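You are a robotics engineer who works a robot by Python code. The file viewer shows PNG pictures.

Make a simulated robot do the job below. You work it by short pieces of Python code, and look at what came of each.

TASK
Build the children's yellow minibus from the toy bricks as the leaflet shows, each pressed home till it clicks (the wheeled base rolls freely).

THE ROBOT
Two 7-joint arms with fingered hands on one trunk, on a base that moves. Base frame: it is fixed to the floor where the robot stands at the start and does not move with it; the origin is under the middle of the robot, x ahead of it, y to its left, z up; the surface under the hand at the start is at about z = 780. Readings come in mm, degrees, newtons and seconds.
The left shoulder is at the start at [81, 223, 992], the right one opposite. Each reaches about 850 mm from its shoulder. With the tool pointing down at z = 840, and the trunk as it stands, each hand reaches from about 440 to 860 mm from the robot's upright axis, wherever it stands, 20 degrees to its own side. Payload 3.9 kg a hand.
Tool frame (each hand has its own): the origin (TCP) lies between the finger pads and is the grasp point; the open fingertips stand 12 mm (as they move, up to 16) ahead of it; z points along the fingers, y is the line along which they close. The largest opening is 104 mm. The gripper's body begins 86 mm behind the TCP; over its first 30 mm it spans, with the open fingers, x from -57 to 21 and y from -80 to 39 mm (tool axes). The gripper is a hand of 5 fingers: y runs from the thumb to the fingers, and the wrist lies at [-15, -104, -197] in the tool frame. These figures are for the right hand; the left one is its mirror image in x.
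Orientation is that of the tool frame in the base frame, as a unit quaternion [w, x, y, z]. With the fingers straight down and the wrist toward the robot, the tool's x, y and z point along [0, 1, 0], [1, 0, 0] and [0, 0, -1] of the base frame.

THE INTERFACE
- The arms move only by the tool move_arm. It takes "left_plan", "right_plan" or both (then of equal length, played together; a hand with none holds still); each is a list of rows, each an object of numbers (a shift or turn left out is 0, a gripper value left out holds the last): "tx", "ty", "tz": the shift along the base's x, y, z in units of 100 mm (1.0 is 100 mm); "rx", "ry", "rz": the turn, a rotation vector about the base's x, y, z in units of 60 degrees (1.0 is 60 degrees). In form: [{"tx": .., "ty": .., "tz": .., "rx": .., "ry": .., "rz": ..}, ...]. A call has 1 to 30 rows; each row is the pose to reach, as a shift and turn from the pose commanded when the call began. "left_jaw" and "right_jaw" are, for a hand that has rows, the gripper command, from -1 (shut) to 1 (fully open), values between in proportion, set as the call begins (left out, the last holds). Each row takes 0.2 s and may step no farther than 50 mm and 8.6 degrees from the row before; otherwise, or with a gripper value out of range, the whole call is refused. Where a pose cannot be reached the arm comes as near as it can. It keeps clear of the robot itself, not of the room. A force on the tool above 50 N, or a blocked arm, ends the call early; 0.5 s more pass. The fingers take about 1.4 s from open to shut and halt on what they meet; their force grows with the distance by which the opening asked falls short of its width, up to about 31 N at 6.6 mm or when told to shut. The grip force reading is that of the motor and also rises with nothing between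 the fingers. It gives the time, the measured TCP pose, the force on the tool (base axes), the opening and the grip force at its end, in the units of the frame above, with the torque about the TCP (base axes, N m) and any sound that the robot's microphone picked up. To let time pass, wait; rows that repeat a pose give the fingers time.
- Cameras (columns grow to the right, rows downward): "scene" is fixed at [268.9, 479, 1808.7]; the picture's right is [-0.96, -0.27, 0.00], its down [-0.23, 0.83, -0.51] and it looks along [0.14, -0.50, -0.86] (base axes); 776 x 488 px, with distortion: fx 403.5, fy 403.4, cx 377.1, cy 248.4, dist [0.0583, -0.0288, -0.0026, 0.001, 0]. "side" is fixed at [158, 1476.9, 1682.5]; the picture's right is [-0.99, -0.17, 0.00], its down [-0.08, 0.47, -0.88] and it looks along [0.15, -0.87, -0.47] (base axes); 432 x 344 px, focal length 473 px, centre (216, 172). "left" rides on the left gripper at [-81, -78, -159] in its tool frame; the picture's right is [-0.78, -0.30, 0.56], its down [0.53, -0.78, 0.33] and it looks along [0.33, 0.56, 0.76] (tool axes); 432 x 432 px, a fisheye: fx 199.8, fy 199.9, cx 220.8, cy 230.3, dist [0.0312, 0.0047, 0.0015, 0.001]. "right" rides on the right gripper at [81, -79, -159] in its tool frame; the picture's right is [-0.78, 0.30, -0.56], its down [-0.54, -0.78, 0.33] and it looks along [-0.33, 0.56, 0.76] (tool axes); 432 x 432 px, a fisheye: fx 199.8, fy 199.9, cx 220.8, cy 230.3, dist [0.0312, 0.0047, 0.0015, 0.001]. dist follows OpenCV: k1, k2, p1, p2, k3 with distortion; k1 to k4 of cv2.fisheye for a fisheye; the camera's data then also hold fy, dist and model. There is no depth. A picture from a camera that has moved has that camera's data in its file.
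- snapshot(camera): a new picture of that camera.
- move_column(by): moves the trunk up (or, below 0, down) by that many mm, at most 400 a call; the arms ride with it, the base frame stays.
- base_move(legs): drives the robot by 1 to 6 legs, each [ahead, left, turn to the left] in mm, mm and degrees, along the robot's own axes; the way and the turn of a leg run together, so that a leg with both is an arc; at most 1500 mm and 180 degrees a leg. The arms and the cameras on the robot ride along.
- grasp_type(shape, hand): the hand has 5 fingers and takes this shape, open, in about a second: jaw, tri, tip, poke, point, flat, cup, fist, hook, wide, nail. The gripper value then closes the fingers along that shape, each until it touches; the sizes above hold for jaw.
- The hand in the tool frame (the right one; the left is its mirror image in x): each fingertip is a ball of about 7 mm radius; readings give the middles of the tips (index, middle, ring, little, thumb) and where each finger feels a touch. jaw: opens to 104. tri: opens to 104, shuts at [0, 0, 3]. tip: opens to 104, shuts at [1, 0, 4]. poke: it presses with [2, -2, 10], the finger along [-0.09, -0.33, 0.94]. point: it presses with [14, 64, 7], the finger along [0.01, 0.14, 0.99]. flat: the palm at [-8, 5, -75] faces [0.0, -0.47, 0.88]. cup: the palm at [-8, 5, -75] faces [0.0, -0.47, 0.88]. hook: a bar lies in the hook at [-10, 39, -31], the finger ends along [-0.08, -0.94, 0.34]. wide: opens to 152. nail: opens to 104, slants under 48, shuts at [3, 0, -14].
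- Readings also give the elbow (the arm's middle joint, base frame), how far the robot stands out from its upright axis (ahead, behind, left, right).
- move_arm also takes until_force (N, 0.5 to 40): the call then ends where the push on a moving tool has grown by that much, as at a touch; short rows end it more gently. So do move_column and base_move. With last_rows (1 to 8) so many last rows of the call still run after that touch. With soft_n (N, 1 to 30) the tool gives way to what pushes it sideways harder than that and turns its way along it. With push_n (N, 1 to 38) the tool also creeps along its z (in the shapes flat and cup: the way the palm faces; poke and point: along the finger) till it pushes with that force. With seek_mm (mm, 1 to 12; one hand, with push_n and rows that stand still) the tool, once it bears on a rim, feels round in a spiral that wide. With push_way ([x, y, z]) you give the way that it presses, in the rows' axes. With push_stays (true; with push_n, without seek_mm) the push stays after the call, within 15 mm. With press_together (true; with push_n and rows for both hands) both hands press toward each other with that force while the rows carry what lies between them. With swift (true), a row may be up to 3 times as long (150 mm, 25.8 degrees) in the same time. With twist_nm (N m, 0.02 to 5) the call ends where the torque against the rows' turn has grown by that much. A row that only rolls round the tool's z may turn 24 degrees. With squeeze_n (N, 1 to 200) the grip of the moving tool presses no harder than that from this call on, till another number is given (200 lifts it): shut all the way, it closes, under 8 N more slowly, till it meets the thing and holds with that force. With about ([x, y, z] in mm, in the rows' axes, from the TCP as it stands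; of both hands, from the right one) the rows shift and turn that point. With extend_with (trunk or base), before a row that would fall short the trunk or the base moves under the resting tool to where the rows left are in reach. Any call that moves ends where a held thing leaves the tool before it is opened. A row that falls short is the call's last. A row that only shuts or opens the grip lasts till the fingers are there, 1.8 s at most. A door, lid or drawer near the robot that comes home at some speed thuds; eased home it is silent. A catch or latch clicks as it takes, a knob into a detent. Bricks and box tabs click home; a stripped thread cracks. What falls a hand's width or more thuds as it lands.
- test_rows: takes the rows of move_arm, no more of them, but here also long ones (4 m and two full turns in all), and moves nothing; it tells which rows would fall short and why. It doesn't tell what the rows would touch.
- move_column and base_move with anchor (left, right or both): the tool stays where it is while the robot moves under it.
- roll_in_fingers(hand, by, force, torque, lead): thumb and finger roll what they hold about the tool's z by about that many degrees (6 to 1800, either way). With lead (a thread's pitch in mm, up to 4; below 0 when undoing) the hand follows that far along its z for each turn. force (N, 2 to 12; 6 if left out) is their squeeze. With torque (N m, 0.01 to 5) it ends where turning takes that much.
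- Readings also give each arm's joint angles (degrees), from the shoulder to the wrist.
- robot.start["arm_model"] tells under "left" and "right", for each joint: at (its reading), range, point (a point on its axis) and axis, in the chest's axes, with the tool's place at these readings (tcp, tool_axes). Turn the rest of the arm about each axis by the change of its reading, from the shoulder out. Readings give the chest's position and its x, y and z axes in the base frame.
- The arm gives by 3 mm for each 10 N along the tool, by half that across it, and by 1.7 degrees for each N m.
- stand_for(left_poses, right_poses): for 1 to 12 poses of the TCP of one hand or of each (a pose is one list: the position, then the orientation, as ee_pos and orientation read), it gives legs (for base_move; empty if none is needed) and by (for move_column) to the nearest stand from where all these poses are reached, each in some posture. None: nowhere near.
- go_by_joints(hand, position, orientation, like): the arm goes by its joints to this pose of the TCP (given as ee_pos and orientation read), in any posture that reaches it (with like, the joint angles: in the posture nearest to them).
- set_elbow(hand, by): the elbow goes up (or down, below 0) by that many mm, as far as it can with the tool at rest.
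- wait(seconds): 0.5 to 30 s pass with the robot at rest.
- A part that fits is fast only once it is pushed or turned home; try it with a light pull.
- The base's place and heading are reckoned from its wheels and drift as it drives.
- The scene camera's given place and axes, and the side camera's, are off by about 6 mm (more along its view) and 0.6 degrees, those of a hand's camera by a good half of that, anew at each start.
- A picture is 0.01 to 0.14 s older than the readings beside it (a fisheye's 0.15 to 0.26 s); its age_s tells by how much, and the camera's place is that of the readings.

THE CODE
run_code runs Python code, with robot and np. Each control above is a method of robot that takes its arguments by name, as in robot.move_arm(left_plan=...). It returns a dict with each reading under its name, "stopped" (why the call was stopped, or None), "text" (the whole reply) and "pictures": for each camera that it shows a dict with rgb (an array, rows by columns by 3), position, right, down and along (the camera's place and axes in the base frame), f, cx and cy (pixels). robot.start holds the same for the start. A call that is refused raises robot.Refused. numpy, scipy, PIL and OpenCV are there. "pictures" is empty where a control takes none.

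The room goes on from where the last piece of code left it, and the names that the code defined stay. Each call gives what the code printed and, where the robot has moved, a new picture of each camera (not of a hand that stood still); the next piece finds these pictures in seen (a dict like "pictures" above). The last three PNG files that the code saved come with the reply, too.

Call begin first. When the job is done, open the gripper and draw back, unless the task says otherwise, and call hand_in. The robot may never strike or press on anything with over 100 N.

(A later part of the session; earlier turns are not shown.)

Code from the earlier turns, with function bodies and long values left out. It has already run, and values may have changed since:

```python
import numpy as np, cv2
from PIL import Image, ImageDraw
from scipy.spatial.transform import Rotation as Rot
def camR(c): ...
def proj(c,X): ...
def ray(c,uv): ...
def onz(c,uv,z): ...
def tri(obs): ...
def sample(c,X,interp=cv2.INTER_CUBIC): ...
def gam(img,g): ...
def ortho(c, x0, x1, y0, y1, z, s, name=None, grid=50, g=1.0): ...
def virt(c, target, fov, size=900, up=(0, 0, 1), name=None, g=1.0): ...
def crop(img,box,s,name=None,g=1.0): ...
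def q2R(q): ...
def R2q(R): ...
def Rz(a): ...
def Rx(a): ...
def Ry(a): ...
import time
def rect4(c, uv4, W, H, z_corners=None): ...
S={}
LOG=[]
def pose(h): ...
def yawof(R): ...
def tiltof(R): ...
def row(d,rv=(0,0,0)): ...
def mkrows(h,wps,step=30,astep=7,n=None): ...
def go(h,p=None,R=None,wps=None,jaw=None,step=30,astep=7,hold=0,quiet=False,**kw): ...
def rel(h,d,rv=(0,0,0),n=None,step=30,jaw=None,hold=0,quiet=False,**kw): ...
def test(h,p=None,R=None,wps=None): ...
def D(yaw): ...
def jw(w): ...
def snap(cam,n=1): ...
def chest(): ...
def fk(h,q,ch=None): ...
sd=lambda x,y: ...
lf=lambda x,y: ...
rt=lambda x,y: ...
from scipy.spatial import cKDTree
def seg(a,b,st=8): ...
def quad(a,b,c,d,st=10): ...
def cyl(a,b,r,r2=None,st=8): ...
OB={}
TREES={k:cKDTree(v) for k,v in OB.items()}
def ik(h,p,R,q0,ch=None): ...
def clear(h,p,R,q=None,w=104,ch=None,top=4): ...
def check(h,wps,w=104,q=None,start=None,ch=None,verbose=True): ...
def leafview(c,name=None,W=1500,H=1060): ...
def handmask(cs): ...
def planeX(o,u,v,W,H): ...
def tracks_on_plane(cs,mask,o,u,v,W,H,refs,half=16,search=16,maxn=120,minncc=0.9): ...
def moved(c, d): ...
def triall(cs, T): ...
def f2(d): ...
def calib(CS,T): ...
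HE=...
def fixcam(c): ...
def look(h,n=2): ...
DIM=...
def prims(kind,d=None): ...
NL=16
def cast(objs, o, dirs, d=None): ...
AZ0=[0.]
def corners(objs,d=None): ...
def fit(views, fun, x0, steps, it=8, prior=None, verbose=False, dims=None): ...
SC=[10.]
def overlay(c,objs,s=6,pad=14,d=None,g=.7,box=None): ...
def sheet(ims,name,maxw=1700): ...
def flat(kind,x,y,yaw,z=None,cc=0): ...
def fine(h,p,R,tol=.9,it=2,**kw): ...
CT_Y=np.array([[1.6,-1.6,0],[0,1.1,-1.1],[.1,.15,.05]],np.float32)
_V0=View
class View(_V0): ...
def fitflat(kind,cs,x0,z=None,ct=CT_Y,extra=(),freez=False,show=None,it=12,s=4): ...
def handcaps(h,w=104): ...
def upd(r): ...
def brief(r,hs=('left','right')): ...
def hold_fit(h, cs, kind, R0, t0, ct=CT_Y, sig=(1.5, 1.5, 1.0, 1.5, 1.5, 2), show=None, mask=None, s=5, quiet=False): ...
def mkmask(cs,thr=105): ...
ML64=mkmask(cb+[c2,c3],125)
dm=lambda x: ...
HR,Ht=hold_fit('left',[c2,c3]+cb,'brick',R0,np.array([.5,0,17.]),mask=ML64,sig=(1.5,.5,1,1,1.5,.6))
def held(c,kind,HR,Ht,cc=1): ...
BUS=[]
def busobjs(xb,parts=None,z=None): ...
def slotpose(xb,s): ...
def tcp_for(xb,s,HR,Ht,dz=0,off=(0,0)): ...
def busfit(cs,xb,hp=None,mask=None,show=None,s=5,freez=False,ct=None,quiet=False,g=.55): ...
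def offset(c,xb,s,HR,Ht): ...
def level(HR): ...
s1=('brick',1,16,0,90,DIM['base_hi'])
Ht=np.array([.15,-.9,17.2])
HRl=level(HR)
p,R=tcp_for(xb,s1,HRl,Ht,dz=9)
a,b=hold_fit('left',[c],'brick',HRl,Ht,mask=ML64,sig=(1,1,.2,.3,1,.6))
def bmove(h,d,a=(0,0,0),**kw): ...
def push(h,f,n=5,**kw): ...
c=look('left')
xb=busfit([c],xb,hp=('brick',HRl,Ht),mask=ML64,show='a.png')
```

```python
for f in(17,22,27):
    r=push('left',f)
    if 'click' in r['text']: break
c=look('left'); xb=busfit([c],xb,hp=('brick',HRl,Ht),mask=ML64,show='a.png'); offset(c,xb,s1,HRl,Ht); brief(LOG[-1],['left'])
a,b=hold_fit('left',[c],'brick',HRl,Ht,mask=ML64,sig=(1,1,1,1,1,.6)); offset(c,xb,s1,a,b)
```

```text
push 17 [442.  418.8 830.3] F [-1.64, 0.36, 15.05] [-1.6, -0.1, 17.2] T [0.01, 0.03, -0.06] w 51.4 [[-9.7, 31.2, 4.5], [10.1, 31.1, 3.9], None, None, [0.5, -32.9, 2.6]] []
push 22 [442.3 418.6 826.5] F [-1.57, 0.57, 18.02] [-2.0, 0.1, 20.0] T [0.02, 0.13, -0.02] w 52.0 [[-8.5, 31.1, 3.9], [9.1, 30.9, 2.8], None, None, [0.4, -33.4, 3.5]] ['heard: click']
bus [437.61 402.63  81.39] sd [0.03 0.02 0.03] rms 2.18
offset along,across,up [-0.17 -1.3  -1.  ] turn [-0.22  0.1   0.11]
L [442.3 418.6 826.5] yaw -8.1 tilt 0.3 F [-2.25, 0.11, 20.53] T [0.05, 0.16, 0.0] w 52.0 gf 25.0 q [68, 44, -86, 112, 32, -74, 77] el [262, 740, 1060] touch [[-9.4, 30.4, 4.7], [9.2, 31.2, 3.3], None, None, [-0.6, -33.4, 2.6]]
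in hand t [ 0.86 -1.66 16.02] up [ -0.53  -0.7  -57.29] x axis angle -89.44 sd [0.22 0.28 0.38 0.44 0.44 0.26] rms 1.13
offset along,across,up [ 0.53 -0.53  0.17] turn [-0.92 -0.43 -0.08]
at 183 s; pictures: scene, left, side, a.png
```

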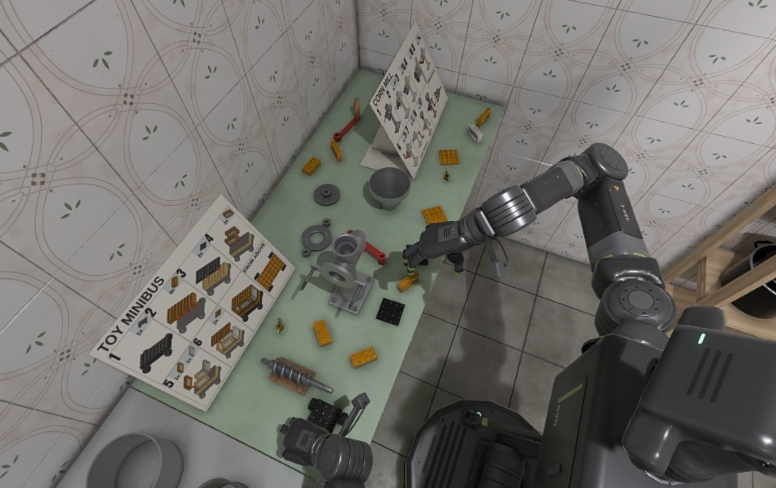

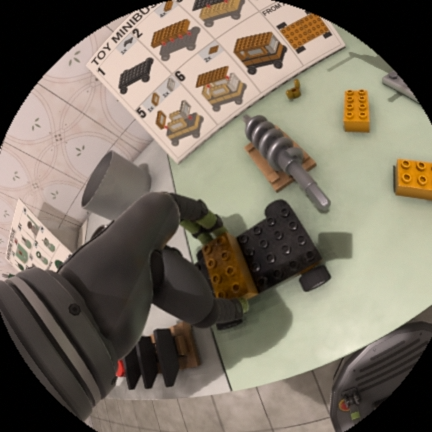

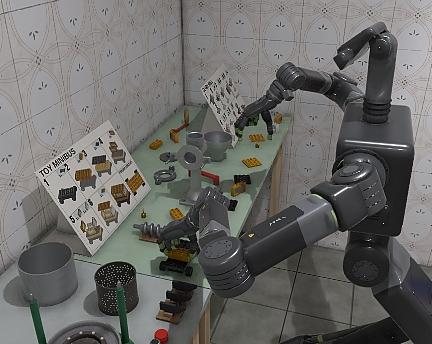

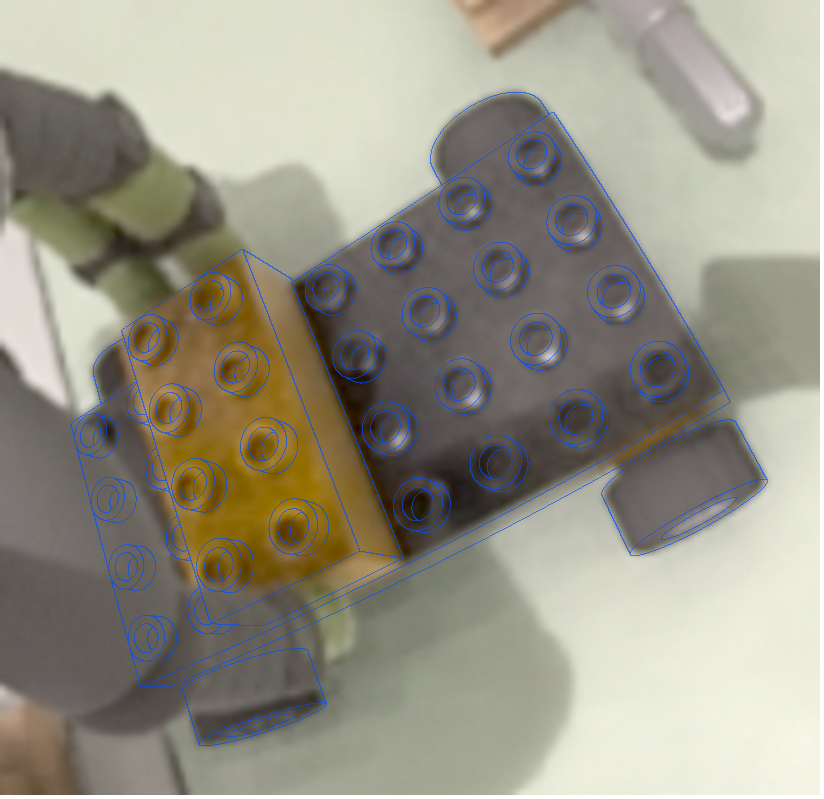

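```python
def unload(h):
    for i in range(4):
        r=upd(robot.wait(seconds=.5)); f=r[h+'_mean force'][2]
        print('load %.1f z %.1f'%(f,pose(h)[0][2]),end='; ')
        if f<1.5: break
        rel(h,(0,0,min(f*.27,7)),n=2,quiet=True)
    print()
unload('left')
r=rel('left',(0,0,0),n=1,jaw=jw(78))
r=rel('left',(0,0,35),step=7)
BUS.append(s1)
c=look('left'); xb=busfit([c],xb,mask=ML64,show='a.png',s=4)
fitflat('brick',[c],[*slotpose(xb,s1)[1][:2],xb[2]+90],z=810.1,freez=True); print(slotpose(xb,s1)[1])
```

```text
load 20.0 z 826.5; load 10.6 z 827.3; load 8.2 z 827.4; load 6.7 z 827.5; 
L [442.  418.5 826.9] yaw -8.0 tilt 0.3 F [0.01, 0.07, 0.78] T [-0.05, 0.0, 0.01] w 79.1 gf 0.0 q [68, 44, -86, 113, 33, -74, 77] el [265, 738, 1062] 
L [441.  417.4 862.4] yaw -8.0 tilt 0.3 F [0.5, 0.3, -0.7] T [0.0, 0.01, -0.03] w 79.1 gf 0.1 q [71, 44, -84, 116, 37, -78, 76] el [265, 740, 1073] 
bus [437.96 402.68  81.62] sd [0.03 0.02 0.03] rms 2.32
brick [440.03 418.4  171.7  811.32] sd [0.16 0.15 0.2  0.34] rms 1.40
[440.29 418.51 810.1 ]
at 192 s; pictures: scene, left, side, a.png
```

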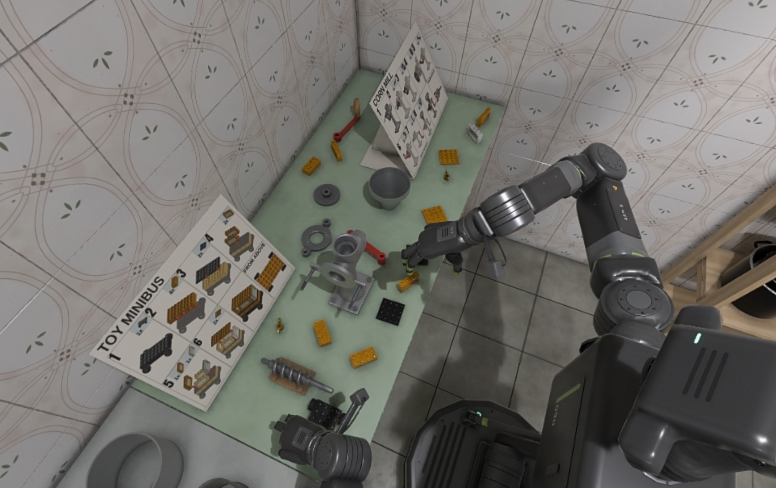

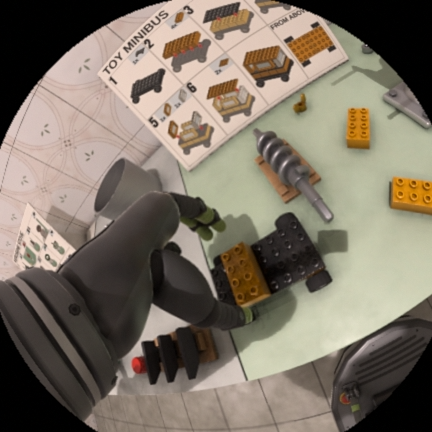

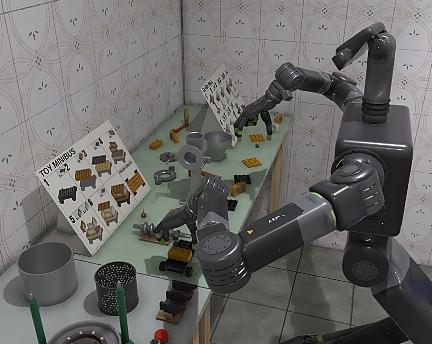

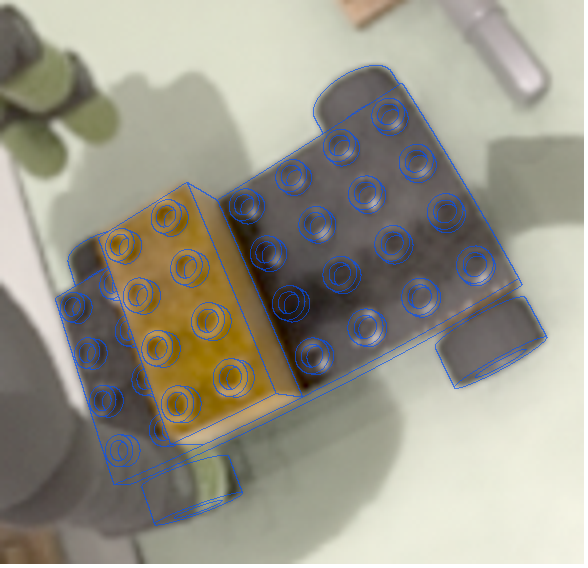

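```python
go('left',(430,400,960),D(-8),step=25,quiet=True)
go('left',(430,330,960),D(-40),step=25,quiet=True); m1=look('left')
go('left',(500,320,900),D(-52),step=25,quiet=True); m2=look('left')
def dots(c,X,box,s):
    im=crop(c['rgb'],box,s); d=ImageDraw.Draw(im)
    for u,v in proj(c,X): 
        x,y=(u+.5-box[0])*s,(v+.5-box[1])*s; d.ellipse([x-3,y-3,x+3,y+3],outline=(255,0,0))
    return im
X=np.array([(434,160,975),(425,80,975),(554,143,975),(543,60,975),(476,32,1032)],float)
def boxof(c,X,pad=25):
    uv=proj(c,X); return tuple(int(v) for v in np.r_[np.maximum(uv.min(0)-pad,0),np.minimum(uv.max(0)+pad,432)])
ims=[]
for c in(m1,m2):
    b=boxof(c,X); print(b); ims.append(dots(c,X,b,4))
sheet(ims,'a.png')
xB=fitflat('brick',[m1,m2],[386,203,37.6]); xC=fitflat('brick',[m1,m2],[510,170,128])
```

```text
(182, 6, 324, 139)
(162, 0, 319, 117)
brick [386.7  207.52  37.65] sd [0.08 0.08 0.21] rms 2.03
brick [509.31 175.85 126.57] sd [0.07 0.08 0.15] rms 1.28
at 197 s; pictures: scene, left, side, a.png
```

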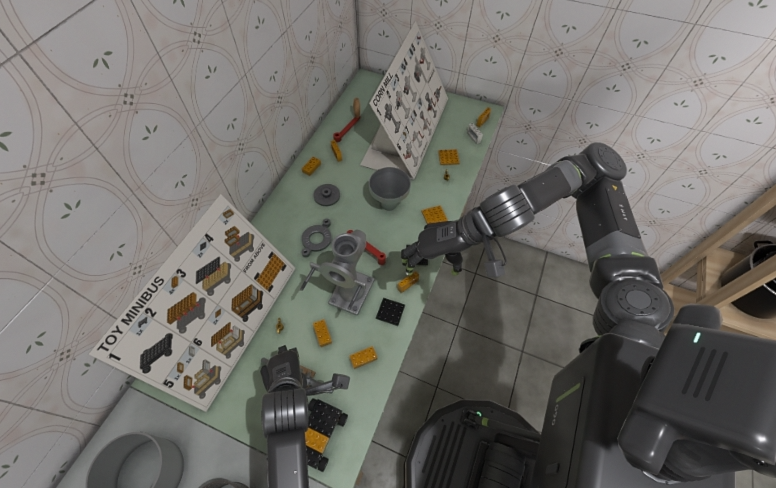

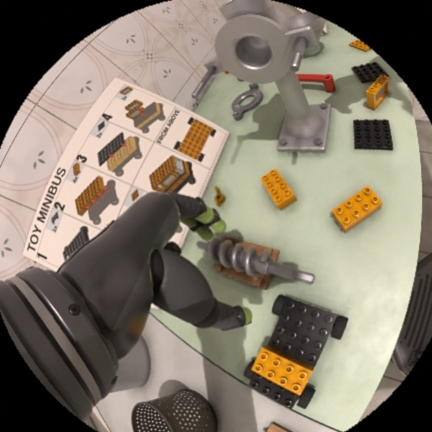

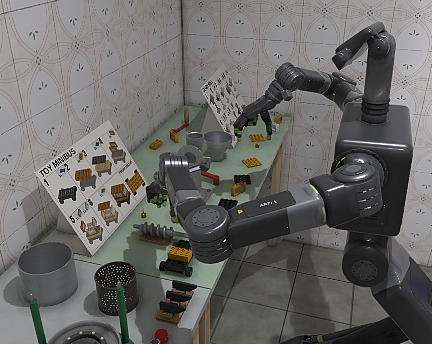

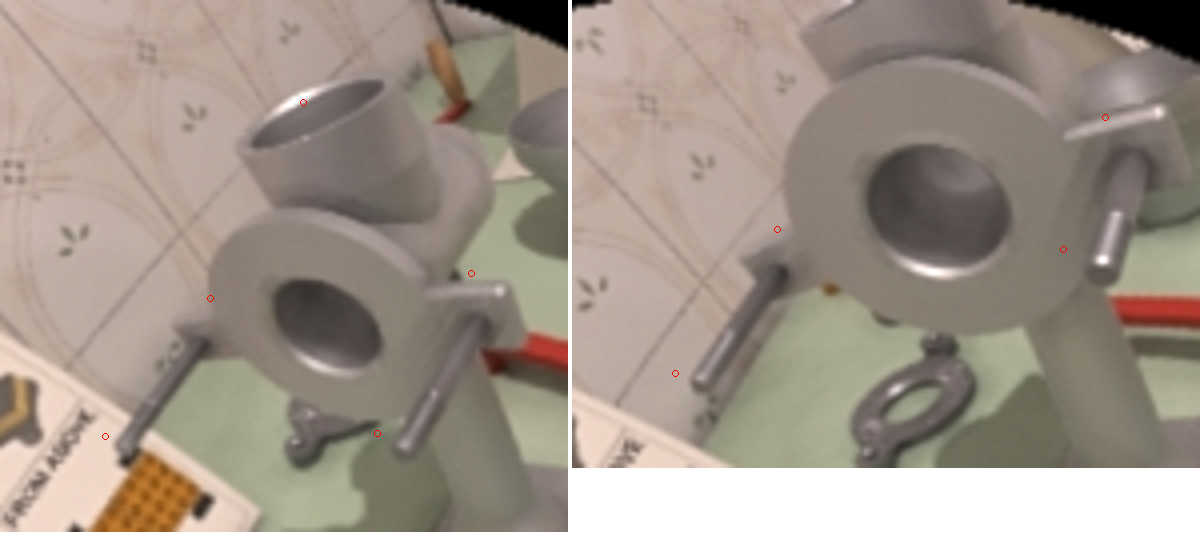

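```python
f1=lambda x,y:(m1,np.array([182+x/4-.5,6+y/4-.5])); f2=lambda x,y:(m2,np.array([162+(x-572)/4-.5,y/4-.5]))
pts={n:tri([f1(*a),f2(*b)]) for n,a,b in[('near end',(403,450),(1101,275)),('near root',(478,318),(1135,162)),('far end',(124,446),(700,386)),('far root',(203,340),(775,272)),('flange',(327,324),(938,208)),('ear',(503,287),(1162,110))]}
for k,v in pts.items(): print(k,v)
ne,nr,fe,fr,fl,ear=[v[0] for v in pts.values()]
OB['mill']=np.vstack([cyl((480,36,780),(480,36,1034),33),cyl(fl-[15,110,0],fl,34),cyl(fl-[1,10,0],fl,52),cyl(nr,ne,5),cyl(fr,fe,5),cyl(nr-[10,4,0],fr+[10,-6,0],13),quad((435,102,790),(420,-16,790),(508,-28,790),(523,90,790))]); TREES['mill']=cKDTree(OB['mill'])
pC=np.array([xC[0],xC[1],795.5]); pB=np.array([xB[0],xB[1],795.5])
for t in(0,10,20):
    R=D(xC[2]-180)@Ry(t)
    print('C tilt',t,[clear('left',pC+[0,0,dz],R,w=78,top=2) for dz in(0,15,30)],R@HE['left'][0]+pC)
print('B left',[clear('left',pB+[0,0,dz],D(xB[2]),w=78,top=2) for dz in(0,20,40)])
print('B right',[clear('right',pB+[0,0,dz],D(xB[2]),w=78,top=2) for dz in(0,20,40)])
print(ik('left',pB,D(xB[2]),S['left_joint angles']))
```

```text
near end (array([429.37, 158.78, 966.61]), [array([0.4, 0.4]), array([-0.6, -0.4])])
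near root (array([421.04,  95.83, 966.51]), [array([0.7, 0.6]), array([-0.9, -0.6])])
far end (array([552.59, 140.11, 966.37]), [array([0.1, 0. ]), array([-0.1, -0. ])])
far root (array([543.64,  78.63, 966.81]), [array([-0.1, -0. ]), array([0.1, 0. ])])
flange (array([478.91,  89.62, 968.85]), [array([0.3, 0.2]), array([-0.4, -0.2])])
ear (array([409.05,  97.28, 978.56]), [array([0.3, 0.3]), array([-0.5, -0.3])])
C tilt 0 [[('mill', 'cam', 19), ('auger', 'thumb2', 44)], [('mill', 'cam', 18), ('auger', 'thumb2', 49)], [('mill', 'cam', 21), ('auger', 'thumb', 53)]] [402.28 189.84 948.85]
C tilt 10 [[('mill', 'wrist', 22), ('auger', 'thumb2', 48)], [('mill', 'wrist', 18), ('auger', 'thumb', 52)], [('mill', 'wrist', 16), ('auger', 'thumb', 53)]] [381.84 174.67 933.04]
C tilt 20 [[('mill', 'wrist', 2), ('auger', 'thumb', 49)], [('mill', 'wrist', 0), ('auger', 'thumb', 51)], [('mill', 'wrist', -3), ('auger', 'thumb', 52)]] [363.92 161.38 913.05]
B left [[('mill', 'cam', 13), ('auger', 'mid', 45)], [('mill', 'cam', 13), ('auger', 'mid', 48)], [('mill', 'cam', 16), ('auger', 'mid', 51)]]
B right [[('mill', 'wrist', 29), ('auger', 'idx', 45)], [('mill', 'wrist', 21), ('auger', 'idx', 48)], [('mill', 'palm', 11), ('auger', 'idx', 51)]]
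(array([  63.42,   -8.04,  -85.92,   72.86,   28.99, -110.14,  121.13]), np.float64(0.00459308642638759))
at 197 s; pictures: none, as the robot has not moved
```

```python
RC=D(xC[2]-180)
wps=[((520,240,860),RC),((xC[0]+3,xC[1]+8,830),RC)]
check('left',wps,w=78)
go('left',*wps[0],step=20,quiet=True); c1=look('left')
go('left',*wps[1],step=8,until_force=4); c2=look('left')
xC=fitflat('brick',[c1,c2],xC,show='a.png'); print(c2['tcp'])
sc=snap('scene'); crop(sc['rgb'],(270,240,390,380),6,'b.png')
```

```text
to [520. 240. 860.] err 0 q [76, 17, -82, 73, 66, -52, 13] el [318, 594, 1074] [('auger', ('thumb', 16)), ('mill', ('palm', 57)), ('nut1', ('mid', 60))]
to [512.31 183.85 830.  ] err 0 q [74, 7, -84, 63, 63, -49, 14] el [314, 539, 1060] [('mill', ('palm', 23)), ('auger', ('thumb', 45)), ('nut1', ('mid', 61))]
L [512.5 183.6 830.3] yaw -53.5 tilt 0.3 F [-0.5, 0.2, 0.7] T [0.03, 0.0, 0.01] w 79.1 gf 0.0 q [74, 7, -83, 63, 63, -49, 14] el [314, 540, 1058] 
brick [509.63 176.14 126.56] sd [0.05 0.06 0.11] rms 1.55
[512.03 183.18 830.9 ]
at 203 s; pictures: scene, left, side, a.png, b.png
```

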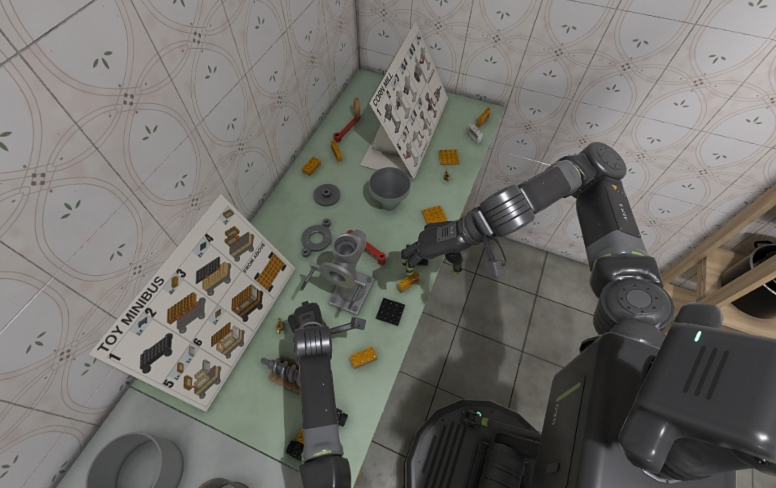

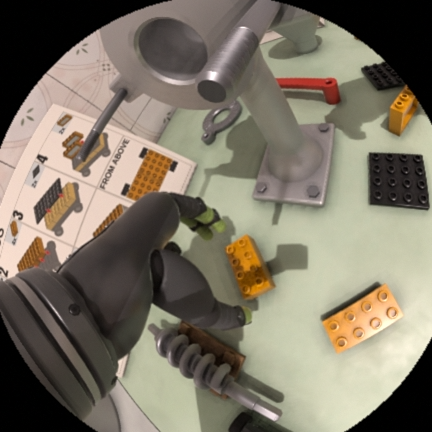

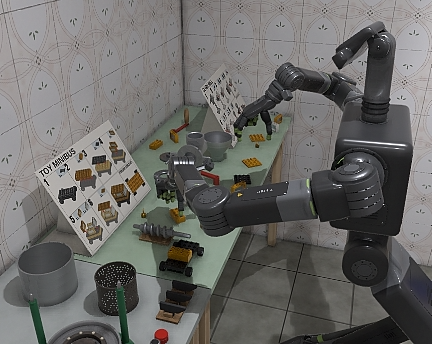

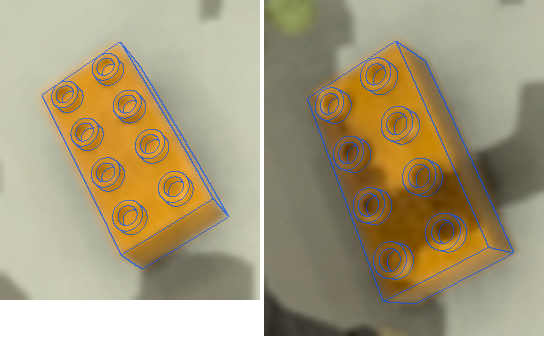

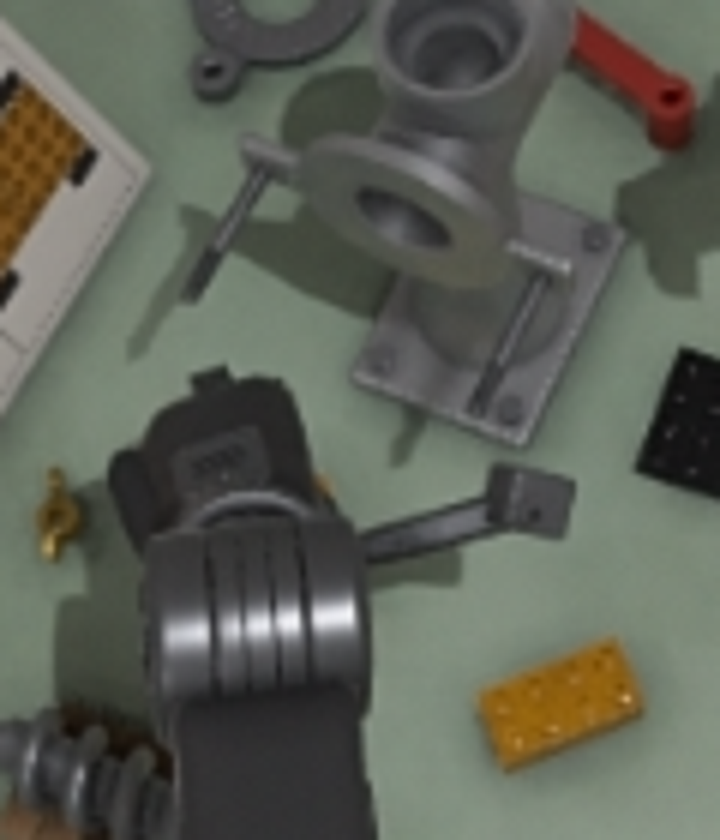

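```python
def grab(h,kind,x,R,z,pre=69,sq=25,hover=17,ct=CT_Y,mask=None,zt=None,tol=2.0,off=(0,0,0)):
    p=np.array([x[0],x[1],z])+off; zt=DIM['zt'] if zt is None else zt
    r=go(h,p+[0,0,hover],R,step=6,astep=3,until_force=4,quiet=True)
    if r['stopped']: return None
    fine(h,p+[0,0,hover],R,step=5,it=1)
    r=go(h,p,R,step=4,until_force=3,quiet=True)
    c=look(h); AZ0[0]=np.radians(x[2])
    xx=fit([View(c,[flat(kind,*x[:3],zt)],ct=ct,mask=mask)],lambda x,i:[flat(kind,*x,zt)],x[:3],[.5,.5,.8])
    t=c['R'].T@(np.array([xx[0],xx[1],zt])-c['tcp']); print('before closing',xx,'in tool',t,'rms %.2f'%fit.rms)
    if r['stopped'] or np.abs(xx[:2]-x[:2]).max()>tol:
        sheet([overlay(c,[flat(kind,*xx,zt)])],'a.png'); print('NOT closing'); return None
    if pre: rel(h,(0,0,0),n=1,jaw=jw(pre),quiet=True)
    rel(h,(0,0,0),n=1,jaw=-1,squeeze_n=sq,quiet=True); rel(h,(0,0,0),n=3)
    return c['R'].T@Rz(xx[2]),t
g=grab('left','brick',xC,D(xC[2]-180),795.5,mask=ML64)
if g:
    R0,t0=g
    r=go('left',wps=[((512,182,815),None),((515,215,860),None),((500,300,900),None)],step=12,quiet=True)
    hs=[look('left')]
    go('left',(470,430,890),D(-8),step=20,astep=5,quiet=True); hs.append(look('left'))
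    go('left',(450,440,870),D(-8),step=20,astep=5); hs.append(look('left'))
    HR,Ht=hold_fit('left',hs,'brick',level(R0),t0*[1,0,1]+[0,-.9,0],mask=ML64,sig=(1.5,.5,.3,1,1.5,.6),show='a.png')
    xb=busfit(hs[1:],xb,hp=('brick',HR,Ht),mask=ML64)
```

```text
before closing [508.6  176.74 126.83] in tool [-0.54 -1.14 14.39] rms 1.31
L [509.7 176.4 793.5] yaw -52.9 tilt 0.2 F [-0.1, -0.16, 0.09] T [-0.01, 0.01, 0.0] w 52.8 gf 24.7 q [70, 5, -84, 59, 60, -46, 14] el [303, 528, 1037] touch [[-8.5, 30.8, 5.2], [8.7, 31.1, 3.3], None, None, [0.0, -32.1, 2.9]]
L [450.2 440.3 870.1] yaw -7.7 tilt 0.3 F [0.6, 0.0, 1.1] T [0.02, 0.01, -0.02] w 52.5 gf 24.6 q [71, 48, -81, 116, 38, -77, 72] el [255, 759, 1078] touch [[-9.0, 31.3, 4.7], [9.1, 30.6, 3.7], None, None, [-0.2, -31.5, 3.1]]
in hand t [-0.44 -1.35 14.97] up [  0.21  -0.15 -57.3 ] x axis angle -89.46 sd [0.11 0.15 0.18 0.27 0.25 0.17] rms 1.36
bus [438.2  403.47  81.45] sd [0.02 0.02 0.02] rms 2.32
at 217 s; pictures: scene, left, side, a.png
```

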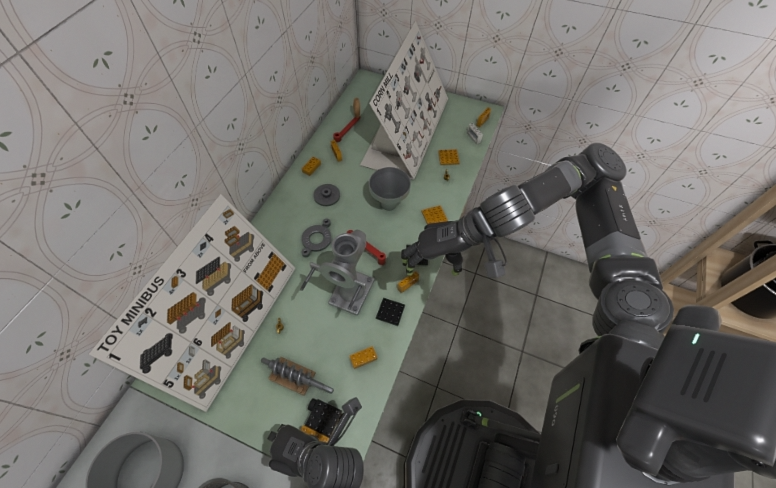

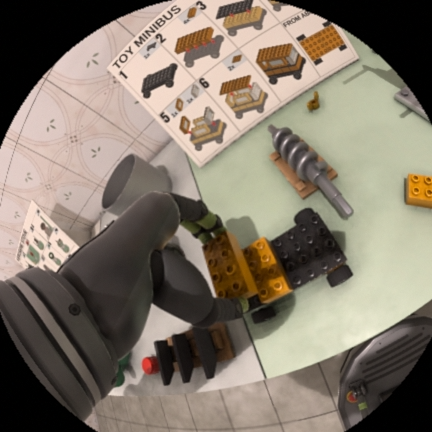

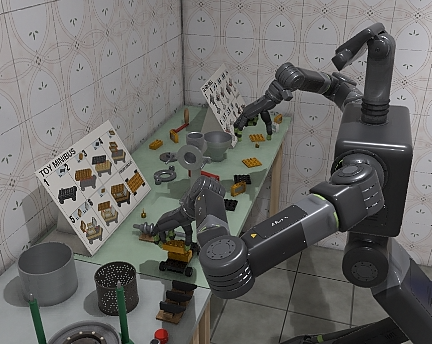

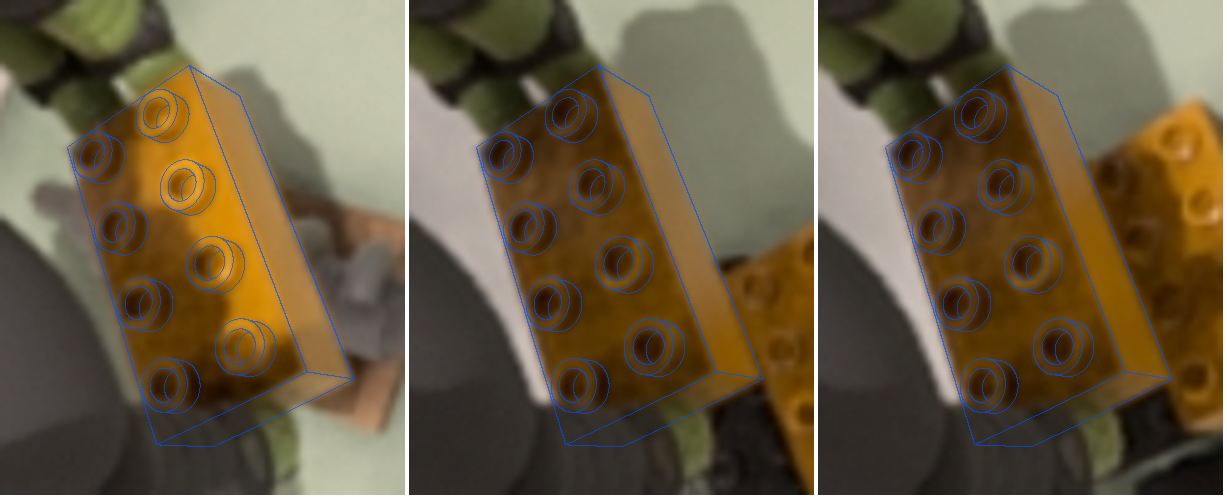

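```python
def servo(h,s,kind,HR,Ht,want,mask,n=2,tol=.45,show=None,ct=None):
    global xb
    for i in range(n+1):
        c=look(h); xb=busfit([c],xb,hp=(kind,HR,Ht),mask=mask,quiet=True,ct=ct,show=show); print('bus',xb,'rms %.2f'%fit.rms,end=' ')
        d,a=offset(c,xb,s,HR,Ht); e=np.array(want,float)-d
        if i==n or (np.abs(e[:2]).max()<tol and abs(e[2])<1.5 and abs(a[2])<.4 and np.abs(a[:2]).max()<.7): break
        if np.abs(e).max()>7: print('too far off'); break
        bmove(h,e,-a*[.7,.7,1],n=3,quiet=True)
    return c,d,a
s2=('brick',1,-16,0,90,DIM['base_hi']); HRl=level(HR)
p,R=tcp_for(xb,s2,HRl,Ht,dz=32,off=(-3,0))
go('left',p+[0,0,8],R,step=12,quiet=True); 
c,d,a=servo('left',s2,'brick',HRl,Ht,(-2.5,0,36),ML64,n=1)
r=rel('left',(0,0,-(d[2]-10)),step=3,until_force=3,quiet=True)
c,d,a=servo('left',s2,'brick',HRl,Ht,(-.3,.3,8.5),ML64,show='a.png')
```

```text
bus [438.46 402.85  81.65] rms 2.25 offset along,across,up [-4.5   0.03 39.63] turn [-0.15  0.13 -0.47]
bus [438.25 404.01  81.7 ] rms 2.25 offset along,across,up [-2.7  -0.93 36.2 ] turn [-0.11  0.01  0.03]
bus [438.38 403.66  81.53] rms 2.18 offset along,across,up [-2.72 -1.14 10.07] turn [-0.05  0.1   0.16]
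bus [438.58 403.84  81.47] rms 2.11 offset along,across,up [-1.07  1.18  8.43] turn [-0.07  0.05  0.17]
bus [438.52 404.93  81.53] rms 2.14 offset along,across,up [0.23 0.14 9.43] turn [-0.04  0.13  0.15]
at 226 s; pictures: scene, left, side, a.png
```

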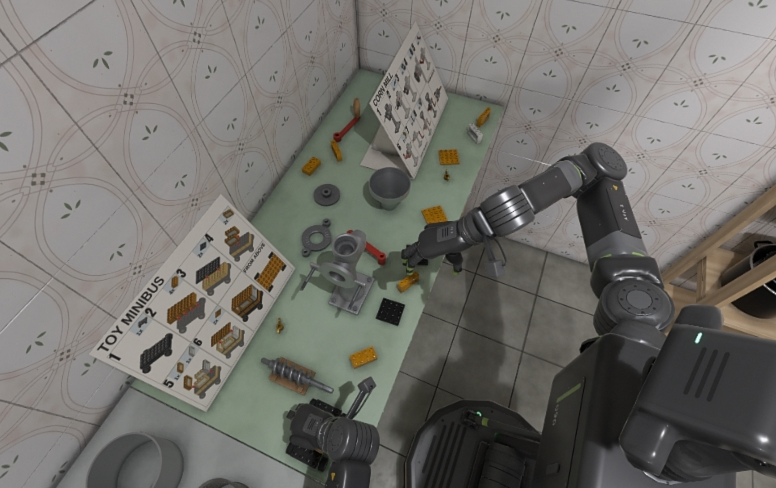

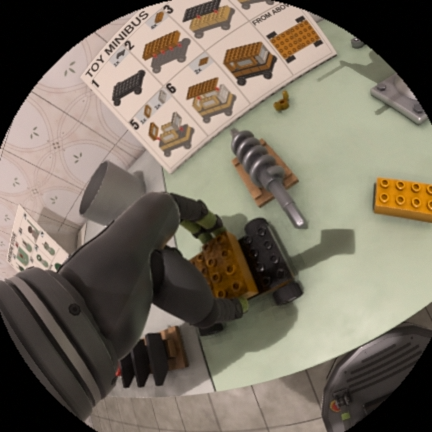

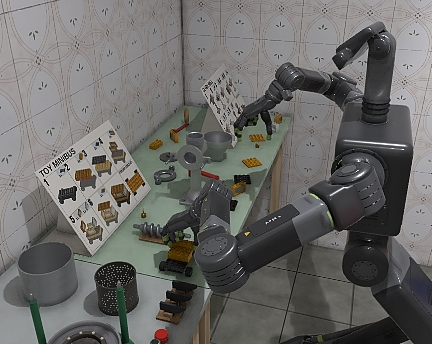

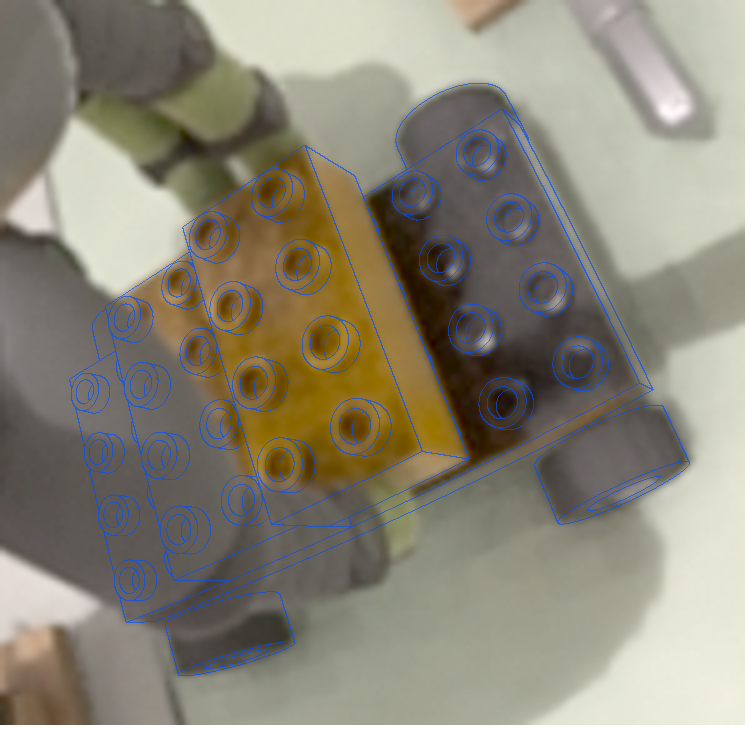

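```python
def seat(h,s,kind,HR,Ht,mask,forces=(8,15,21,26,30),ct=None):
    global xb
    r=rel(h,(0,0,-9),n=12,until_force=3,quiet=True)
    c=look(h); xb=busfit([c],xb,hp=(kind,HR,Ht),mask=mask,quiet=True,ct=ct); d,a=offset(c,xb,s,HR,Ht)
    if np.abs(d[:2]).max()>1.6 or d[2]>7: print('not pressing'); return False
    ok=False
    for f in forces:
        r=push(h,f)
        if 'click' in r['text']: ok=True; break
        if r['stopped']: break
    c=look(h); xb=busfit([c],xb,hp=(kind,HR,Ht),mask=mask,quiet=True,show='a.png',s=4,ct=ct); offset(c,xb,s,HR,Ht)
    return ok
def unload(h):
    for i in range(3):
        r=upd(robot.wait(seconds=.5)); f=r[h+'_mean force'][2]
        print('load %.1f z %.1f'%(f,pose(h)[0][2]),end='; ')
        if f<4: break
        rel(h,(0,0,min(f*.35,8)),n=2,quiet=True)
    print()
def release(h,w,up=35):
    unload(h); rel(h,(0,0,0),n=1,jaw=jw(w),quiet=True); rel(h,(0,0,up),step=7)
ok=seat('left',s2,'brick',HRl,Ht,ML64)
if ok:
    BUS.append(s2); release('left',78)
    c=look('left'); xb=busfit([c],xb,mask=ML64,show='a.png',s=4)
```

```text
L [437.5 388.2 828.3] yaw -8.3 tilt 0.1 F [0.2, -0.1, -0.2] T [-0.02, -0.01, 0.02] w 52.4 gf 25.2 q [66, 38, -84, 112, 31, -78, 78] el [268, 714, 1047] touch [[-9.6, 30.7, 3.6], [8.8, 31.0, 4.2], None, None, [0.0, -33.1, 3.5]]
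   stopped in row 10 (left hand): the force on the tool changed by as much as was asked; the commanded pose now lies on the row's line, as far along as the tool got
offset along,across,up [ 0.19 -0.42  2.87] turn [ 0.04  0.02 -0.27]
push 8 [438.  387.5 827.6] F [-0.73, 0.12, 6.32] [0.4, -0.1, 8.1] T [0.0, 0.03, 0.05] w 52.0 [[-8.7, 30.3, 4.7], [8.9, 30.8, 3.1], None, None, [-0.1, -33.5, 3.0]] []
push 15 [437.2 387.3 825.9] F [-0.34, 0.0, 12.3] [-0.8, -0.4, 14.3] T [0.02, 0.02, 0.06] w 52.0 [[-8.3, 30.3, 3.7], [9.2, 31.1, 3.7], None, None, [-0.7, -32.6, 3.4]] []
push 21 [438.  386.2 823.8] F [-0.98, 0.36, 16.78] [-1.0, -0.1, 17.2] T [0.03, 0.11, 0.03] w 51.7 [[-8.8, 29.4, 4.0], [8.9, 30.8, 4.8], None, None, [-1.0, -33.2, 3.8]] []
push 26 [438.3 385.5 823.8] F [-2.32, 0.31, 23.8] [-2.5, -0.2, 25.8] T [0.03, 0.21, 0.04] w 52.3 [[-9.3, 30.9, 2.7], [9.5, 30.5, 2.4], None, None, [0.1, -34.0, 2.9]] ['heard: click']
offset along,across,up [-0.18 -1.4  -1.95] turn [-0.59  0.42 -0.06]
load 26.2 z 823.7; load 10.6 z 823.2; load 6.9 z 825.0; 
L [435.1 387.8 857.2] yaw -8.2 tilt 0.2 F [-0.2, 1.3, 0.1] T [0.02, -0.02, 0.0] w 76.8 gf 0.1 q [68, 39, -81, 114, 34, -82, 76] el [274, 714, 1053] 
bus [436.92 400.57  81.43] sd [0.06 0.04 0.07] rms 2.42
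at 242 s; pictures: scene, left, side, a.png
```

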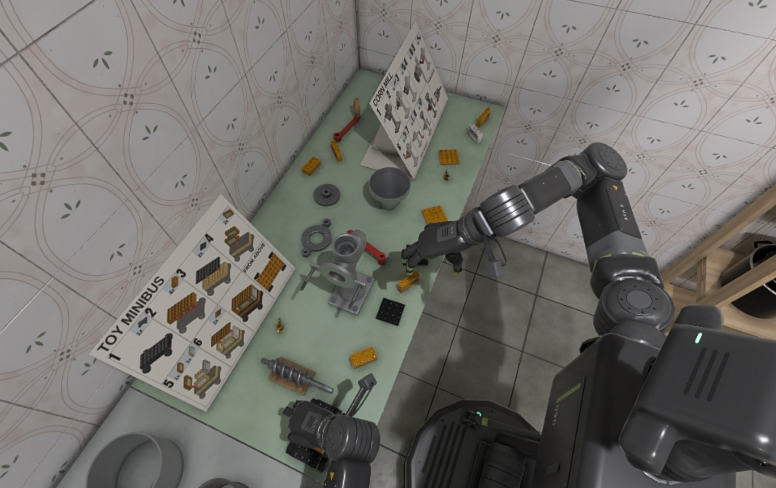

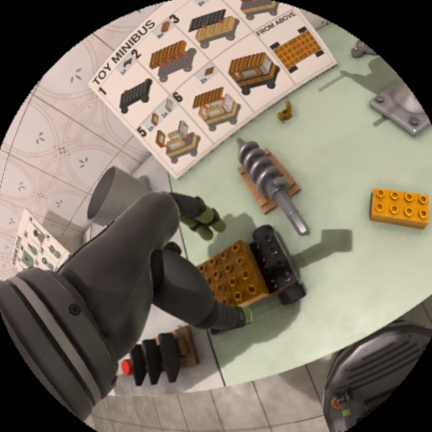

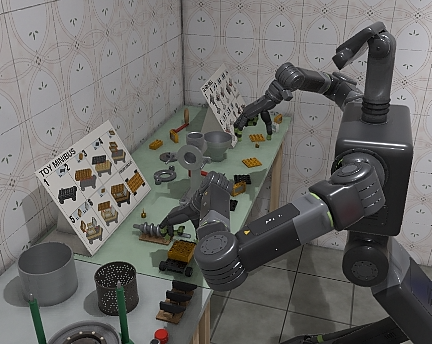

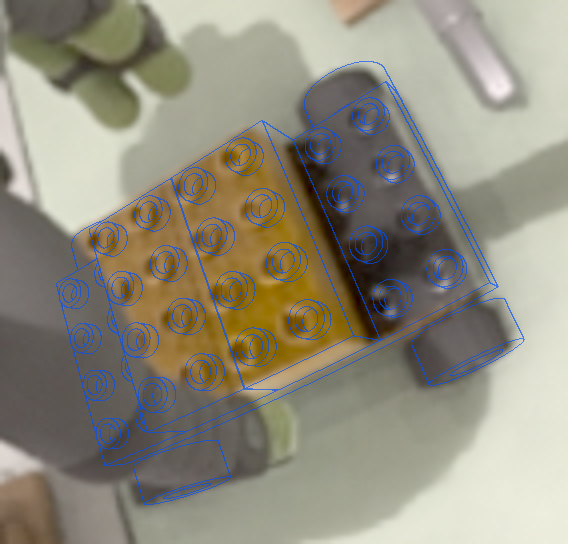

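```python
class View(_V0):
    def __init__(s,c,objs,ct=None,k=1.,**kw):
        s.k=k; _V0.__init__(s,c,objs,pad=int(9*max(1,k*.7)),ss=3 if k==1 else 2,**kw)
        if ct is not None: s.I=s.I@ct.T
    def bp(s,a): return cv2.GaussianBlur(a,(0,0),.5 if s.k==1 else s.k*.8)-cv2.GaussianBlur(a,(0,0),1.8*s.k)
def busfit(cs,xb,hp=None,mask=None,show=None,s=5,freez=False,ct=None,quiet=False,g=.55,coarse=True):
    AZ0[0]=np.radians(xb[2])
    ex=lambda c:[held(c,*hp,cc=5)] if hp else []
    if coarse: xb=fit([View(c,busobjs(xb),mask=mask,ct=ct,k=3) for c in cs],lambda x,i:busobjs(x)+ex(cs[i]),xb[:3],[1.2,1.2,1.5],it=6)
    V=[View(c,busobjs(xb),mask=mask,ct=ct) for c in cs]
    if freez: x=fit(V,lambda x,i:busobjs(x[:3],z=x[3])+ex(cs[i]),[*xb[:3],DIM['zt']],[.4,.4,.5,.5],it=10)
    else: x=fit(V,lambda x,i:busobjs(x)+ex(cs[i]),xb[:3],[.4,.4,.5],it=10)
    if not quiet: print('bus',x,'sd',fit.sd,'rms %.2f'%fit.rms)
    if show: sheet([overlay(c,busobjs(x,z=x[3] if freez else None)+ex(c),s=s,pad=8,g=g) for c in cs],show)
    return x
def fitflat(kind,cs,x0,z=None,ct=CT_Y,extra=(),freez=False,show=None,it=12,s=4,mask=None,coarse=True):
    x0=list(x0[:3]); AZ0[0]=np.radians(x0[2]); z=DIM['zt'] if z is None else z
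    if coarse: x0=list(fit([View(c,[flat(kind,*x0,z)],ct=ct,k=3,mask=mask) for c in cs],lambda x,i:[flat(kind,*x,z)],x0,[1.5,1.5,3],it=8))
    o0=[flat(kind,*x0,z)]; V=[View(c,o0,ct=ct,mask=mask) for c in cs]
    if freez: x=fit(V,lambda x,i:[flat(kind,*x)]+list(extra),[*x0,z],[.5,.5,.8,.5],it=it); o=[flat(kind,*x)]
    else: x=fit(V,lambda x,i:[flat(kind,*x,z)]+list(extra),x0,[.5,.5,.8],it=it); o=[flat(kind,*x,z)]
    print(kind,x,'sd',fit.sd,'rms %.2f'%fit.rms)
    if show: sheet([overlay(c,o,s=s,pad=8,g=.8 if ct is not None else .5) for c in cs],show)
    return x
xb=busfit([c],xb,mask=ML64)
go('left',(440,480,900),D(-20),step=25,quiet=True); c2=look('left')
xb=busfit([c,c2],xb,mask=ML64,show='a.png',s=4)
```

```text
bus [436.92 400.58  81.48] sd [0.06 0.04 0.07] rms 2.42
bus [437.92 403.8   81.19] sd [0.02 0.02 0.02] rms 2.37
at 245 s; pictures: scene, left, side, a.png
```

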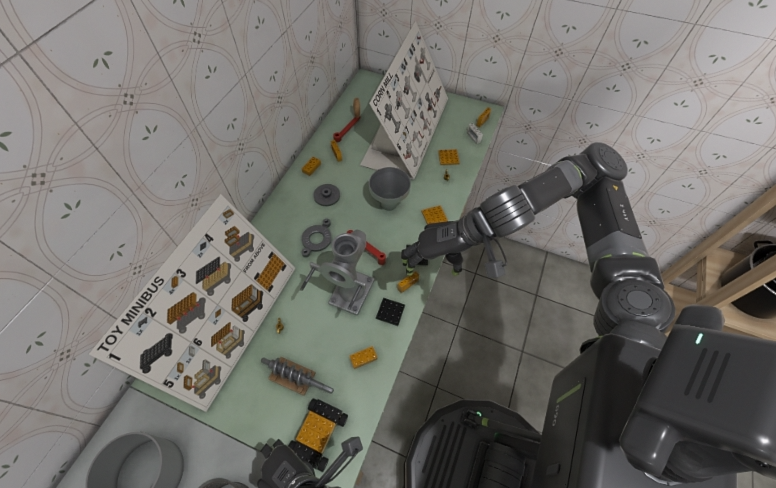

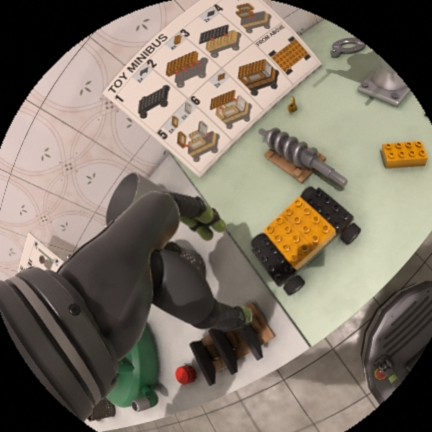

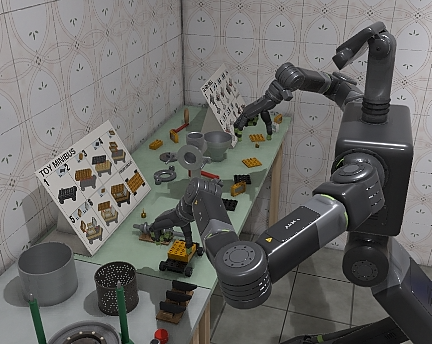

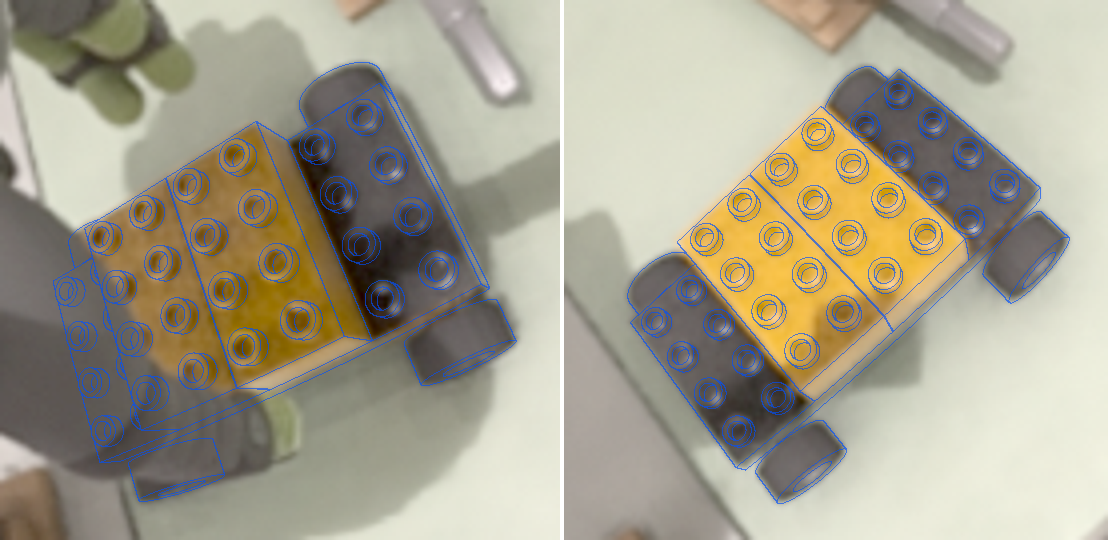

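```python
class View(_V0):
    def __init__(s,c,objs,ct=None,k=1.,**kw):
        s.k=k; _V0.__init__(s,c,objs,pad=int(9*max(1,k*.7)),ss=3 if k==1 else 2,**kw)
        if ct is not None: s.I=s.I@ct.T
    def bp(s,a): return cv2.GaussianBlur(a,(0,0),.5 if s.k==1 else s.k*.7)-cv2.GaussianBlur(a,(0,0),1.8*s.k)
    def maps(s,objs,d=None,setl=False):
        lab=cast(objs,np.asarray(s.c['position']),s.dirs,d).reshape(s.h*s.ss,s.w*s.ss)
        if s.k>1: lab=np.where(lab<0,-1,np.where(lab%NL==10,999,lab//NL))
        if setl: s.labs=[l for l,n in zip(*np.unique(lab,return_counts=True)) if l>=0 and n>3*s.ss**2]
        return np.array([s.bp(cv2.GaussianBlur(cv2.resize((lab==l).astype(np.float32),(s.w,s.h),interpolation=cv2.INTER_AREA),(0,0),s.sig)).ravel() for l in s.labs]).T
def cost(views,fun,x):
    tot=0
    for i,v in enumerate(views):
        M=v.maps(fun(x,i),None,True); w=v.m.astype(np.float32)
        for _ in range(3):
            Mw=M*w[:,None]; C=np.linalg.solve(Mw.T@M+1e-3*np.eye(M.shape[1]),Mw.T@v.I); r=v.I-M@C; w=v.m/(1+(r**2).sum(1)/(SC[0]**2))
        tot+=(v.m*np.log1p((r**2).sum(1)/SC[0]**2)).sum()
    return tot
def busfit(cs,xb,hp=None,mask=None,show=None,s=5,freez=False,ct=None,quiet=False,g=.55,coarse=True):
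    AZ0[0]=np.radians(xb[2]); xb=np.array(xb[:3],float)
    ex=lambda c:[held(c,*hp,cc=5)] if hp else []
    fun=lambda x,i:busobjs(x)+ex(cs[i])
    starts=[xb]
    if coarse: starts.append(fit([View(c,busobjs(xb),mask=mask,ct=ct,k=2.5) for c in cs],fun,xb,[1.2,1.2,1.5],it=7))
    V=[View(c,busobjs(starts[-1]),mask=mask,ct=ct) for c in cs]
    cand=starts+[starts[-1]+np.r_[Rz(xb[2])[:2,:2]@[a,b],0] for a in(-2.5,0,2.5) for b in(-1.5,0,1.5) if a or b] if coarse else starts
    cs_=[cost(V,fun,x) for x in cand]; x=cand[int(np.argmin(cs_))]
    if freez: x=fit(V,lambda x,i:busobjs(x[:3],z=x[3])+ex(cs[i]),[*x,DIM['zt']],[.4,.4,.5,.5],it=10)
    else: x=fit(V,fun,x,[.4,.4,.5],it=10)
    if not quiet: print('bus',x,'sd',fit.sd,'rms %.2f'%fit.rms)
    if show: sheet([overlay(c,busobjs(x,z=x[3] if freez else None)+ex(c),s=s,pad=8,g=g) for c in cs],show)
    return x
t0_=time.time(); busfit([c],[436.9,400.6,81.5],mask=ML64); print(time.time()-t0_)
RB=D(xB[2])
wps=[((280,200,1000),D(25)),((325,255,900),RB),((335,250,832),RB),((xB[0],xB[1],830),RB),((xB[0],xB[1],795),RB)]
check('right',wps,w=78); print(test('right',wps=wps))
```

```text
bus [437.67 403.99  81.41] sd [0.04 0.04 0.06] rms 2.29
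4.210861444473267
to [ 280.  200. 1000.] err 0 q [76, 48, -64, 139, 64, -85, 52] el [121, -138, 1107] [('mill', ('mid', 95)), ('auger', ('idx', 213)), ('bar', ('mid', 284))]
to [325. 255. 900.] err 0 q [66, 39, -74, 125, 51, -70, 37] el [144, -100, 1051] [('mill', ('lit', 77)), ('auger', ('mid', 94)), ('other', ('idx', 245))]
to [335. 250. 832.] err 0 q [60, 39, -78, 119, 43, -61, 34] el [129, -98, 1022] [('auger', ('mid', 52)), ('mill', ('palm', 75)), ('nut1', ('lit', 225))]
to [386.7  207.52 830.  ] err 0 q [62, 41, -77, 108, 53, -55, 22] el [127, -108, 1037] [('mill', ('palm', 13)), ('auger', ('idx', 50)), ('nut1', ('mid', 172))]
to [386.7  207.52 795.  ] err 0 q [59, 40, -78, 105, 50, -51, 22] el [123, -102, 1022] [('mill', ('wrist', 29)), ('auger', ('idx', 45)), ('nut1', ('lit', 161))]
every row is in reach
right fingertips at the last pose, as now bent (base frame): [[417.0, 245.0, 791.0], [428.0, 232.0, 791.0], [395.0, 186.0, 851.0], [401.0, 176.0, 857.0], [348.0, 180.0, 792.0]]
at 245 s; pictures: scene, side
```

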